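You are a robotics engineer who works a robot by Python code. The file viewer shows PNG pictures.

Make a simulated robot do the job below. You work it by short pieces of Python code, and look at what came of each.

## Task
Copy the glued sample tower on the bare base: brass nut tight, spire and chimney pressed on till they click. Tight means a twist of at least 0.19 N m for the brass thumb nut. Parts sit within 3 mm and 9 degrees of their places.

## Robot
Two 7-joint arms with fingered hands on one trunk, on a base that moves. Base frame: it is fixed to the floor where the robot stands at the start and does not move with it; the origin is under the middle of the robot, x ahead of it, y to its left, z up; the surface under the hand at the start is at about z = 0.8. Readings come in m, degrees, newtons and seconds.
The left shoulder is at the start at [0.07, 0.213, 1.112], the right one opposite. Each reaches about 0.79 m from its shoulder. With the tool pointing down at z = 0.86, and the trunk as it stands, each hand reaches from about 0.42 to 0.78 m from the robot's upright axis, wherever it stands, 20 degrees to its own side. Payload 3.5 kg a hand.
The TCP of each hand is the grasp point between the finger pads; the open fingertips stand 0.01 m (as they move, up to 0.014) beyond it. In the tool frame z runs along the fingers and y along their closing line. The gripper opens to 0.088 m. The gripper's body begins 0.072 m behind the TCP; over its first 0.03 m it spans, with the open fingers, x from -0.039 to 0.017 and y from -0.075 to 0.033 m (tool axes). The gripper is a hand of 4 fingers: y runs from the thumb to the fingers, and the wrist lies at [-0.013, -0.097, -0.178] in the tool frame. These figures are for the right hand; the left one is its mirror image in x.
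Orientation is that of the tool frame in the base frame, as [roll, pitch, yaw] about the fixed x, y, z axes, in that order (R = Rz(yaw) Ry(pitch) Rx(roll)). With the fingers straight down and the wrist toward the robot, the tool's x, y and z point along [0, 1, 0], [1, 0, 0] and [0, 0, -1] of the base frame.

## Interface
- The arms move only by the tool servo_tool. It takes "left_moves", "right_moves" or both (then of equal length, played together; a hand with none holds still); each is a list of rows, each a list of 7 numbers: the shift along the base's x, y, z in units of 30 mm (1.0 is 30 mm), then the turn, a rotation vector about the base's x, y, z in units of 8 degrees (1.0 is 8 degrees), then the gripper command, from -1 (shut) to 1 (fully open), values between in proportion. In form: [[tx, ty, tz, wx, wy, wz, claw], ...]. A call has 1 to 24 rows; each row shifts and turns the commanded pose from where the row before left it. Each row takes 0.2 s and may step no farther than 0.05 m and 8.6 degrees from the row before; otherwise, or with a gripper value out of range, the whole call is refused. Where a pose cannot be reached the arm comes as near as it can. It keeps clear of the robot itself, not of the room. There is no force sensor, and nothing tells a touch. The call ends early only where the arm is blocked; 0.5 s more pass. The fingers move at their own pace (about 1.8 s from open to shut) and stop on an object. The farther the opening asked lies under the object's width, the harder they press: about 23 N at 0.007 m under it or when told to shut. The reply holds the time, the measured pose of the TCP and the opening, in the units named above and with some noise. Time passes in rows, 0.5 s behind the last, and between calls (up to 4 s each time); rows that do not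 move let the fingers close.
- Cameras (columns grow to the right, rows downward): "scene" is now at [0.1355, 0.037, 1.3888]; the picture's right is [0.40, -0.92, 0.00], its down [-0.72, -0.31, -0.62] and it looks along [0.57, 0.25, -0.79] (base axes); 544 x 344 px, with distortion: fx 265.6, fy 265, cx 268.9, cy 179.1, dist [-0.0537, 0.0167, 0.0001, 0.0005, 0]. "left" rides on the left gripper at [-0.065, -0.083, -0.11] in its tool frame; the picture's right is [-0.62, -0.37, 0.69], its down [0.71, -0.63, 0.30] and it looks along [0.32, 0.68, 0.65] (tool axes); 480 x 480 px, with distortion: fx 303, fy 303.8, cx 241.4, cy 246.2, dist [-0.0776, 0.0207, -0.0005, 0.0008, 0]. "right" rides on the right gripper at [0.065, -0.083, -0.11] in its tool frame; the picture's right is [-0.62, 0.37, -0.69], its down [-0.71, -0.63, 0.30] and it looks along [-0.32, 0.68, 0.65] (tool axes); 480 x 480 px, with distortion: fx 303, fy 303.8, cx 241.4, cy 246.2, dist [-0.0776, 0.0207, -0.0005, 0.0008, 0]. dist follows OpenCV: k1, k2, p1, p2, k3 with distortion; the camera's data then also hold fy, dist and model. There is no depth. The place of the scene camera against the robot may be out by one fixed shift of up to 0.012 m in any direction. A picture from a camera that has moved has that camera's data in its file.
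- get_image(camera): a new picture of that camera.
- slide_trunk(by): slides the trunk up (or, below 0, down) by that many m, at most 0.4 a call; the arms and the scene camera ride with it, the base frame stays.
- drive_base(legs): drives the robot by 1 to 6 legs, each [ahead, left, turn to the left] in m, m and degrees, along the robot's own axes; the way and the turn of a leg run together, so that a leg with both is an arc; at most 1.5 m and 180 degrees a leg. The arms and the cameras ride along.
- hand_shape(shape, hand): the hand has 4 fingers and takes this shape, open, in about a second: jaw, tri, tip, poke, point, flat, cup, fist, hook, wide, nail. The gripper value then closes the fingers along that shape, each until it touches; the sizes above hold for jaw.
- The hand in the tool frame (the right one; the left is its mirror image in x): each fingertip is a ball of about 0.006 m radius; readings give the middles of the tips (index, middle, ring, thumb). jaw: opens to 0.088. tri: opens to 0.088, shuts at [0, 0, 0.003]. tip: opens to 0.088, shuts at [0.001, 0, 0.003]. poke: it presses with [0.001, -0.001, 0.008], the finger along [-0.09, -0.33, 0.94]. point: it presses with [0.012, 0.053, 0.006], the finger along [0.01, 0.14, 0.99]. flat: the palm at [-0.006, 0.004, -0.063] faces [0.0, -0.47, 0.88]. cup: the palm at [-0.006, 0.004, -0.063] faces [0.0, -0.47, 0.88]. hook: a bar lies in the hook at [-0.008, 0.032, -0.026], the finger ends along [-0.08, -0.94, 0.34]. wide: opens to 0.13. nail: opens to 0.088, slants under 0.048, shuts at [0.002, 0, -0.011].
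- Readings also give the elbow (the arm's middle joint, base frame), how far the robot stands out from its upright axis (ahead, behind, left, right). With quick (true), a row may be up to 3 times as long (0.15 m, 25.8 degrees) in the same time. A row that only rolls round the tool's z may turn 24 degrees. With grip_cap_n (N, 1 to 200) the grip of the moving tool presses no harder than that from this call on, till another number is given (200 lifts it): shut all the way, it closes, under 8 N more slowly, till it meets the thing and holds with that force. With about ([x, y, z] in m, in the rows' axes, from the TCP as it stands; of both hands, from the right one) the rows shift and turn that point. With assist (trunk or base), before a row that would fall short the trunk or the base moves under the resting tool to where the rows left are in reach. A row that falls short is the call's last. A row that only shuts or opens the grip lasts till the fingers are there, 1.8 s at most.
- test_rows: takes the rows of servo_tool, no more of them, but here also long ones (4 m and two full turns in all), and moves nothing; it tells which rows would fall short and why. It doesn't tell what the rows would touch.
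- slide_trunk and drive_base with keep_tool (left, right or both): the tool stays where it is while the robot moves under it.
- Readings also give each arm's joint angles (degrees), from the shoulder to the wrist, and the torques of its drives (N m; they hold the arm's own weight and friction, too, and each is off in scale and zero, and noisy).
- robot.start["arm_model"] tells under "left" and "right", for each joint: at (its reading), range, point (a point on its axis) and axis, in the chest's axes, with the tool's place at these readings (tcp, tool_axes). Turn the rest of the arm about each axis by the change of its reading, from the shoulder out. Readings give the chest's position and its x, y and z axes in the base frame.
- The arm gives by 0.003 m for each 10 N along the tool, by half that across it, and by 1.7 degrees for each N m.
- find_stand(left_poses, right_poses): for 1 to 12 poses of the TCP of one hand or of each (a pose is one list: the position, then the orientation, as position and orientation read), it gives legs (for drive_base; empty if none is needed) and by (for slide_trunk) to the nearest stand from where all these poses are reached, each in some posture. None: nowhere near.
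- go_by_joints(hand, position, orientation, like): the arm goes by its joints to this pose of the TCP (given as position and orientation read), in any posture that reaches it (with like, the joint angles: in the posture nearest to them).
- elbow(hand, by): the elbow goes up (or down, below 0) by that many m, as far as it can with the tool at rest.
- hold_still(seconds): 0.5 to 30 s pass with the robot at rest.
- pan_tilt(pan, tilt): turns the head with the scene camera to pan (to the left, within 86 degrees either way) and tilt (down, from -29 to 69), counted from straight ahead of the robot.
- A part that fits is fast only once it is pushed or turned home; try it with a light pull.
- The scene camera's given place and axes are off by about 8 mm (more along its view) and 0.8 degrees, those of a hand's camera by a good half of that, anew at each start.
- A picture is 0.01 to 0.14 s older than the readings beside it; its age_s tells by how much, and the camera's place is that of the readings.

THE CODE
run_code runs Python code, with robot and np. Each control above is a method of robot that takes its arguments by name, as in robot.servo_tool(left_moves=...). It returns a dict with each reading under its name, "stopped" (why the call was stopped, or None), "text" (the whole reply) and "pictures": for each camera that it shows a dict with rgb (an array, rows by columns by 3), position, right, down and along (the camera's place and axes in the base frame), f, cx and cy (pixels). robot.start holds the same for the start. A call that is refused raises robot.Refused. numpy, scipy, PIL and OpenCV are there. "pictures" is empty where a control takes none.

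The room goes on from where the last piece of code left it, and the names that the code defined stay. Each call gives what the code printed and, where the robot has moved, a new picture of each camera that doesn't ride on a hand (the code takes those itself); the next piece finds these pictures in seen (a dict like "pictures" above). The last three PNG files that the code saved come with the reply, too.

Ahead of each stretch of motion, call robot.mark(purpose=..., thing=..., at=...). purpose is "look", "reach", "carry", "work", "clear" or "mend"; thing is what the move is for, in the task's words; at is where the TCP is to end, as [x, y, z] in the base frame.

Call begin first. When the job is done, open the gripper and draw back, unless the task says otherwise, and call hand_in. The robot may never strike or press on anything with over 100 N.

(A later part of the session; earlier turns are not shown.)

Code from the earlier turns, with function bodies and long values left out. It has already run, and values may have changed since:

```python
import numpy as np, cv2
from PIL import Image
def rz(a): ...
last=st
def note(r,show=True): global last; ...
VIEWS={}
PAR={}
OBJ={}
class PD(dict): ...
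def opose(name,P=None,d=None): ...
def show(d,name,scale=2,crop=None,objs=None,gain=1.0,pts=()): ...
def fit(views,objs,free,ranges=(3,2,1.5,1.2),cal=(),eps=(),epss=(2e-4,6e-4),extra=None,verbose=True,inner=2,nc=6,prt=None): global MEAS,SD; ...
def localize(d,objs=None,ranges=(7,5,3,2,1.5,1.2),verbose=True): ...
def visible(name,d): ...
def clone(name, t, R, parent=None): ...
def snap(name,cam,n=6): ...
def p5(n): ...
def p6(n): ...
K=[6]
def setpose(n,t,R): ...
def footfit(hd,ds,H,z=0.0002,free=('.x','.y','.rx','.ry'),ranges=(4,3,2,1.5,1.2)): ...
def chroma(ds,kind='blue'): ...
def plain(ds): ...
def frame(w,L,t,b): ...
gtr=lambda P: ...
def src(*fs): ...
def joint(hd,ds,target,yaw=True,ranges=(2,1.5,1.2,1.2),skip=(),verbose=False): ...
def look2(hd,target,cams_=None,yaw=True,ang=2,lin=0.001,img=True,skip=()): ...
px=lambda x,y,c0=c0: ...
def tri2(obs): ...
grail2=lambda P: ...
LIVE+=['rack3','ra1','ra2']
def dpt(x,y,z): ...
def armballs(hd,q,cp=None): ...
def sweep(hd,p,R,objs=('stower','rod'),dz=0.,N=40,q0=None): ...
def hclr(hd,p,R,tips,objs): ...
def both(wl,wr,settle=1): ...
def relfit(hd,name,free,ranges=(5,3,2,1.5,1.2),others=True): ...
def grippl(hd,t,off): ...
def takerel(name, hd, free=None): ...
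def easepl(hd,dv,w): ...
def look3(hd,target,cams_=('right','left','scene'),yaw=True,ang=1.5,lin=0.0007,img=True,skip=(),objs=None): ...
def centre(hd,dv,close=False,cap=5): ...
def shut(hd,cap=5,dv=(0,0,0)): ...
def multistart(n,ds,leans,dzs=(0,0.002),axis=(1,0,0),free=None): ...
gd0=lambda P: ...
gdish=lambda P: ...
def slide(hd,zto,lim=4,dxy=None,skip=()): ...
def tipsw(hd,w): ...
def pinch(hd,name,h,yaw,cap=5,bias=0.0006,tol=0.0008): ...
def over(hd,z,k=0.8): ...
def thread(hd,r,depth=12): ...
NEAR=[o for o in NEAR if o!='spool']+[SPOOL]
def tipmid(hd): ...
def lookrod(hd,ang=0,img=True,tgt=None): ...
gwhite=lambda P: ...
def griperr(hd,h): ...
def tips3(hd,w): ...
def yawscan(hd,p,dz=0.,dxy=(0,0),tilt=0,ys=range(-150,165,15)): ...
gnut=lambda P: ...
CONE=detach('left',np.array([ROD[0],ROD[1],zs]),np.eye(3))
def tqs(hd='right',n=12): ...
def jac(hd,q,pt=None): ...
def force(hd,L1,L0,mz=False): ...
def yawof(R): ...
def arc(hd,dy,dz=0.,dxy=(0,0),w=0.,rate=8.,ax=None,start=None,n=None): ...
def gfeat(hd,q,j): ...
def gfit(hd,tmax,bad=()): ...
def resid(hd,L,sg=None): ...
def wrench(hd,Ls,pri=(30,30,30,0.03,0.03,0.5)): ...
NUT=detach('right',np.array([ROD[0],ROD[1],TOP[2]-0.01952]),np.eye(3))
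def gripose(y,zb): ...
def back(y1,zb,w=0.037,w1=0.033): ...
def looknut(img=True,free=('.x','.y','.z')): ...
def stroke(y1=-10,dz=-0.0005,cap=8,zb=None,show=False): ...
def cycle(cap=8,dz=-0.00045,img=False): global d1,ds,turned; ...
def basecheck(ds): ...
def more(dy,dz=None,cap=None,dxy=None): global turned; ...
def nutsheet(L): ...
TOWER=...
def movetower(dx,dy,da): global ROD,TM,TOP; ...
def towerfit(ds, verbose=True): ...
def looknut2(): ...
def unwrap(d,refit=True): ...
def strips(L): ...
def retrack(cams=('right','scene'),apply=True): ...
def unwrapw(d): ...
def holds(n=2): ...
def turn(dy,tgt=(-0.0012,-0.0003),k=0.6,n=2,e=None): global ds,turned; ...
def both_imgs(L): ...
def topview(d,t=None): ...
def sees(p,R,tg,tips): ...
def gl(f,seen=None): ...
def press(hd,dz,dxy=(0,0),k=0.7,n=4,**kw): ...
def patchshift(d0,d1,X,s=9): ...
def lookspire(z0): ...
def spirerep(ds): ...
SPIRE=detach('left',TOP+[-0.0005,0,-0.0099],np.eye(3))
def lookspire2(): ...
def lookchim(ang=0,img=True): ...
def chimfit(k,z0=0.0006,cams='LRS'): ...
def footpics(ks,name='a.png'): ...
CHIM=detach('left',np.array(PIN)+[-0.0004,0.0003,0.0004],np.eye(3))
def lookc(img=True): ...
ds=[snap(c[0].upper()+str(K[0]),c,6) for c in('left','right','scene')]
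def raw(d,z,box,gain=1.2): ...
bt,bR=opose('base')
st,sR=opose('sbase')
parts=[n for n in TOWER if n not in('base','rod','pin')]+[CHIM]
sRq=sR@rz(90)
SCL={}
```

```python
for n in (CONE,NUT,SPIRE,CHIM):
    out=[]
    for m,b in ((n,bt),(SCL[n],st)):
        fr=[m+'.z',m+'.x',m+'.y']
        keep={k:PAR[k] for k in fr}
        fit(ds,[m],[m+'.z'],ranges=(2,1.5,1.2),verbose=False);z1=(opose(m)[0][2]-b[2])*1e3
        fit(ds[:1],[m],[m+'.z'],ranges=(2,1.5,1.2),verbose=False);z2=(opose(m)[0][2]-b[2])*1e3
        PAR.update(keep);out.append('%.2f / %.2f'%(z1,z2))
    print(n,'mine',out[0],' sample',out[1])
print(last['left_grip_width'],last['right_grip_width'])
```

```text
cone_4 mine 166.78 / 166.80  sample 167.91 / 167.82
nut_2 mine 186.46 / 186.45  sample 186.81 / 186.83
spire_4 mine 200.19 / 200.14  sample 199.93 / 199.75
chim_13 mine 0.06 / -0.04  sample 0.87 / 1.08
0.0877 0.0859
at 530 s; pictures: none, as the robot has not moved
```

```python
ks=sorted({int(k[1:]) for k in VIEWS if k[0] in 'LRS' and k[1:].isdigit() and 225<=int(k[1:])<=260})
for k in ks:
    vs=[VIEWS[c+str(k)] for c in 'LRS' if c+str(k) in VIEWS and SPIRE in VIEWS[c+str(k)]['objs']]
    if not vs: continue
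    fr=[SPIRE+'.z',SPIRE+'.x',SPIRE+'.y',NUT+'.z',NUT+'.x',NUT+'.y']
    keep={q:PAR[q] for q in fr}
    for cams in ('LRS','R'):
        v=[d for d in vs if d['name'][0] in cams]
        try:
            fit(v,[SPIRE,NUT],fr if cams=='LRS' else [SPIRE+'.z',NUT+'.z'],ranges=(4,3,2,1.5,1.2),verbose=False)
            r=np.concatenate([m['r'] for m in MEAS])
            print(k,[d['name'] for d in v],'spire-nut %.2f'%((opose(SPIRE)[0][2]-opose(NUT)[0][2])*1e3),'spire %.2f'%((opose(SPIRE)[0][2]-bt[2])*1e3),'med %.2f n %d'%(np.median(np.abs(r)),len(r)),end=' | ')
        except Exception as e: print(k,cams,'-',end=' | ')
        PAR.update(keep)
    print()
```

```text
235 ['L235', 'R235', 'S235'] spire-nut 13.06 spire 199.80 med 0.26 n 591 | 235 ['R235'] spire-nut 13.39 spire 200.07 med 0.23 n 214 | 
236 ['L236', 'R236', 'S236'] spire-nut 13.15 spire 199.85 med 0.22 n 419 | 236 ['R236'] spire-nut 13.10 spire 199.77 med 0.19 n 169 | 
237 ['L237', 'R237', 'S237'] spire-nut 12.96 spire 199.72 med 0.26 n 709 | 237 ['R237'] spire-nut 13.38 spire 200.09 med 0.28 n 262 | 
238 ['L238', 'R238', 'S238'] spire-nut 13.36 spire 199.98 med 0.29 n 797 | 238 ['R238'] spire-nut 13.53 spire 200.18 med 0.21 n 266 | 
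239 ['L239'] spire-nut 12.95 spire 199.38 med 0.27 n 183 | 239 R - | 
240 ['L240'] spire-nut 12.83 spire 199.28 med 0.28 n 182 | 240 R - | 
241 ['L241', 'R241', 'S241'] spire-nut 13.36 spire 200.04 med 0.25 n 698 | 241 ['R241'] spire-nut 13.51 spire 200.15 med 0.21 n 262 | 
242 ['L242', 'R242', 'S242'] spire-nut 13.43 spire 200.15 med 0.35 n 592 | 242 ['R242'] spire-nut 13.52 spire 200.15 med 0.24 n 265 | 
243 ['L243', 'R243', 'S243'] spire-nut 13.82 spire 200.33 med 0.29 n 545 | 243 ['R243'] spire-nut 13.51 spire 200.14 med 0.23 n 265 | 
244 ['L244', 'R244', 'S244'] spire-nut 13.64 spire 200.33 med 0.29 n 543 | 244 ['R244'] spire-nut 13.52 spire 200.17 med 0.26 n 265 | 
245 ['L245', 'R245', 'S245'] spire-nut 13.98 spire 200.33 med 0.29 n 546 | 245 ['R245'] spire-nut 13.56 spire 200.19 med 0.26 n 265 | 
246 ['L246', 'R246', 'S246'] spire-nut 14.21 spire 200.36 med 0.30 n 527 | 246 ['R246'] spire-nut 13.57 spire 200.21 med 0.22 n 265 | 
247 ['L247', 'R247', 'S247'] spire-nut 14.19 spire 200.35 med 0.29 n 526 | 247 ['R247'] spire-nut 13.56 spire 200.20 med 0.23 n 264 | 
248 ['L248', 'R248', 'S248'] spire-nut 13.80 spire 200.30 med 0.26 n 525 | 248 ['R248'] spire-nut 13.51 spire 200.17 med 0.25 n 260 | 
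249 ['L249', 'R249', 'S249'] spire-nut 13.39 spire 200.34 med 0.26 n 519 | 249 ['R249'] spire-nut 13.57 spire 200.26 med 0.25 n 268 | 
250 ['L250', 'R250', 'S250'] spire-nut 13.45 spire 200.31 med 0.28 n 517 | 250 ['R250'] spire-nut 13.52 spire 200.20 med 0.23 n 266 | 
251 ['L251', 'R251', 'S251'] spire-nut 13.69 spire 200.36 med 0.26 n 521 | 251 ['R251'] spire-nut 13.59 spire 200.26 med 0.24 n 264 | 
252 ['L252', 'R252', 'S252'] spire-nut 13.46 spire 200.26 med 0.30 n 629 | 252 ['R252'] spire-nut 13.60 spire 200.27 med 0.26 n 265 | 
253 ['L253', 'R253', 'S253'] spire-nut 13.58 spire 200.18 med 0.28 n 598 | 253 ['R253'] spire-nut 13.62 spire 200.29 med 0.23 n 267 | 
254 ['L254', 'R254', 'S254'] spire-nut 13.67 spire 200.24 med 0.25 n 574 | 254 ['R254'] spire-nut 13.66 spire 200.31 med 0.25 n 266 | 
255 ['L255', 'R255', 'S255'] spire-nut 13.69 spire 200.26 med 0.26 n 569 | 255 ['R255'] spire-nut 13.69 spire 200.36 med 0.25 n 268 | 
256 ['L256', 'R256', 'S256'] spire-nut 13.73 spire 200.19 med 0.19 n 753 | 256 ['R256'] spire-nut 13.83 spire 200.29 med 0.15 n 253 |
at 530 s; pictures: none, as the robot has not moved
```

```python
def spz(vs,label):
    out=[]
    for d in vs:
        fr=[SPIRE+'.z',NUT+'.z',CONE+'.z'];keep={q:PAR[q] for q in fr}
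        fit([d],[SPIRE,NUT,CONE],fr,ranges=(2,1.5,1.2,1.2),verbose=False)
        z=[(opose(n)[0][2]-bt[2])*1e3 for n in(SPIRE,NUT,CONE)];PAR.update(keep)
        out.append('%s spire %.2f s-n %.2f s-c %.2f'%(d['name'],z[0],z[0]-z[1],z[0]-z[2]))
    print(label,' | '.join(out))
def three(n=10):
    K[0]+=1;ds=[snap(c[0].upper()+str(K[0]),c,n) for c in('left','right','scene')]
    for d in ds: localize(d,[o for o in NEAR+['rack3',CHIM] if o in d['objs'] and o!=SPIRE],(7,5,3,2,1.5,1.2),False)
    return ds
dA=three();spz(dA,'t0')
dA2=three();spz(dA2,'t0 again')
r=note(robot.hold_still(seconds=20),False);print(r['clock'])
dB=three();spz(dB,'t+20')
dB2=three();spz(dB2,'t+20 again')
```

```text
t0 L257 spire 200.14 s-n 13.71 s-c 33.37 | R257 spire 200.26 s-n 13.82 s-c 33.51 | S257 spire 199.41 s-n 13.09 s-c 32.94
t0 again L258 spire 200.15 s-n 13.72 s-c 33.37 | R258 spire 200.26 s-n 13.83 s-c 33.51 | S258 spire 199.46 s-n 13.18 s-c 32.95
549.8
t+20 L259 spire 200.13 s-n 13.71 s-c 33.36 | R259 spire 200.23 s-n 13.76 s-c 33.48 | S259 spire 199.52 s-n 13.23 s-c 33.03
t+20 again L260 spire 200.11 s-n 13.69 s-c 33.33 | R260 spire 200.23 s-n 13.77 s-c 33.47 | S260 spire 199.50 s-n 13.23 s-c 33.01
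at 550 s; pictures: scene
```

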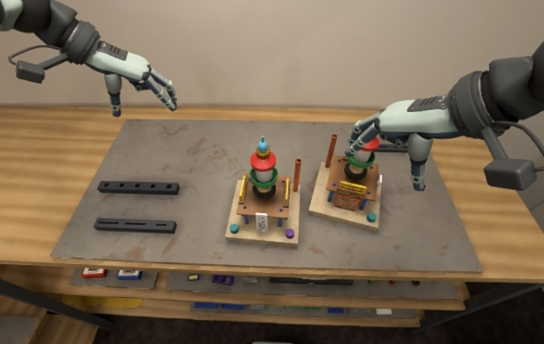

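```python
names=[CONE,NUT,SPIRE,'dish_2']
S2={n:clone(n,st+np.array([0,0,opose(n)[0][2]-bt[2]]),np.eye(3)) for n in names}
cand=[]
for nm,d in VIEWS.items():
    if 'eps' not in d or d['cam']=='scene' and not(nm[1:].isdigit() and int(nm[1:])%10==0): continue
    if not(nm[1:].isdigit() and nm[0] in 'LRS' and int(nm[1:])>=150): continue
    dist=np.linalg.norm(d['p']-(st+[0,0,0.2]))
    sv=d['objs'];d['objs']=[o for o in sv if o!='stower' and o not in SCL.values()]+list(S2.values())
    try: n1=len(visible(S2[SPIRE],d)[0])
    except Exception: n1=0
    d['objs']=sv
    if n1>100: cand.append((nm,round(dist*1e3),n1))
print(cand)
```

```text
[('L152', 329, 160), ('L153', 326, 160), ('L154', 321, 158), ('L155', 313, 160), ('L156', 312, 160), ('L157', 465, 162), ('L158', 465, 162), ('L159', 465, 162), ('L160', 465, 162), ('S160', 540, 159), ('L161', 465, 162), ('L162', 465, 162), ('L163', 465, 162), ('L164', 465, 162), ('L165', 465, 131), ('L166', 465, 162), ('L167', 465, 134), ('L168', 465, 162), ('L169', 466, 132), ('L170', 465, 162), ('S170', 541, 159), ('L171', 465, 131), ('L172', 465, 162), ('L173', 465, 150), ('L174', 465, 162), ('L175', 465, 133), ('L176', 465, 162), ('L177', 465, 152), ('L178', 465, 162), ('L179', 465, 137), ('L180', 465, 162), ('S180', 541, 159), ('L181', 465, 148), ('L182', 465, 162), ('L183', 464, 162), ('L184', 465, 140), ('L185', 465, 162), ('L186', 465, 130), ('S190', 542, 159), ('S200', 540, 159), ('S210', 542, 159), ('L216', 332, 160), ('L217', 329, 157), ('L218', 325, 157), ('L219', 324, 157), ('L220', 324, 157), ('S220', 541, 136), ('L221', 325, 157), ('L222', 326, 157), ('L223', 326, 157), ('L224', 329, 157), ('L225', 327, 157), ('L226', 328, 157), ('L227', 329, 157), ('L228', 328, 157), ('L229', 333, 157), ('L230', 333, 157), ('S230', 540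, 135), ('L231', 330, 157), ('L232', 327, 157), ('L233', 325, 157), ('L234', 325, 157), ('L235', 327, 159), ('L236', 330, 157), ('L237', 350, 160), ('L238', 550, 107), ('S250', 539, 139), ('L256', 509, 160), ('L257', 509, 160), ('L258', 509, 160), ('L259', 509, 160), ('L260', 509, 160)]
at 550 s; pictures: none, as the robot has not moved
```

```python
def stackfit(objs,vs,b,label):
    sv=[d['objs'] for d in vs]
    for d in vs: d['objs']=[o for o in d['objs'] if o!='stower' and o not in SCL.values() and o not in objs]+objs
    fr=[o+k for o in objs for k in('.x','.y','.z')];keep={q:PAR[q] for q in fr}
    def ex():
        P=[opose(o)[0] for o in objs];return [(P[i][j]-P[0][j])/5e-5 for i in range(1,len(P)) for j in(0,1)]
    fit(vs,objs,fr,ranges=(3,2,1.5,1.2,1.2),verbose=False,extra=ex)
    z=[(opose(o)[0][2]-b[2])*1e3 for o in objs]
    print(label,[d['name'] for d in vs],'xy',np.round((opose(objs[0])[0]-b)[:2]*1e3,2),'cone %.2f nut %.2f spire %.2f dish %.2f'%tuple(z),'s-n %.2f s-c %.2f s-d %.2f'%(z[2]-z[1],z[2]-z[0],z[2]-z[3]))
    PAR.update(keep)
    for d,s in zip(vs,sv): d['objs']=s
so=[S2[n] for n in names]
for grp in (['L152','L156','L157','S160'],['L216','L220','L229','S210'],['L237','L256','S200'],['L259','L260','L234','S190']):
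    stackfit(so,[VIEWS[v] for v in grp],st,'sample')
M2=[clone(n,bt+np.array([0,0,opose(n)[0][2]-bt[2]]),np.eye(3)) for n in names]
for grp in (['L259','R259','S259'],['L260','R260','S260'],['R251','L256','S250'],['L237','R237','S237'],['L235','R235','S235']):
    vs=[VIEWS[v] for v in grp];sv=[d['objs'] for d in vs]
    for d in vs: d['objs']=[o for o in d['objs'] if o not in names]
    stackfit(M2,vs,bt,'mine')
    for d,s in zip(vs,sv): d['objs']=s
```

```text
sample ['L152', 'L156', 'L157', 'S160'] xy [ 0.41 -0.53] cone 167.35 nut 186.98 spire 200.14 dish 122.10 s-n 13.16 s-c 32.79 s-d 78.04
sample ['L216', 'L220', 'L229', 'S210'] xy [ 1.11 -0.84] cone 167.05 nut 186.64 spire 199.91 dish 121.77 s-n 13.26 s-c 32.86 s-d 78.13
sample ['L237', 'L256', 'S200'] xy [ 0.64 -0.2 ] cone 167.48 nut 186.91 spire 200.12 dish 122.13 s-n 13.20 s-c 32.64 s-d 77.99
sample ['L259', 'L260', 'L234', 'S190'] xy [0.52 0.05] cone 167.67 nut 186.97 spire 200.38 dish 122.36 s-n 13.40 s-c 32.70 s-d 78.02
mine ['L259', 'R259', 'S259'] xy [0.18 0.4 ] cone 166.66 nut 186.43 spire 200.26 dish 121.80 s-n 13.83 s-c 33.61 s-d 78.46
mine ['L260', 'R260', 'S260'] xy [0.18 0.39] cone 166.66 nut 186.43 spire 200.26 dish 121.79 s-n 13.83 s-c 33.60 s-d 78.47
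mine ['R251', 'L256', 'S250'] xy [0.24 0.42] cone 166.71 nut 186.55 spire 200.28 dish 121.82 s-n 13.73 s-c 33.57 s-d 78.46
mine ['L237', 'R237', 'S237'] xy [0.16 0.45] cone 166.70 nut 186.75 spire 199.91 dish 121.71 s-n 13.16 s-c 33.21 s-d 78.20
mine ['L235', 'R235', 'S235'] xy [0.09 0.37] cone 166.72 nut 186.90 spire 199.93 dish 121.74 s-n 13.03 s-c 33.20 s-d 78.19
at 550 s; pictures: none, as the robot has not moved
```

Request:
hand_in()

```text
Handed in.
```

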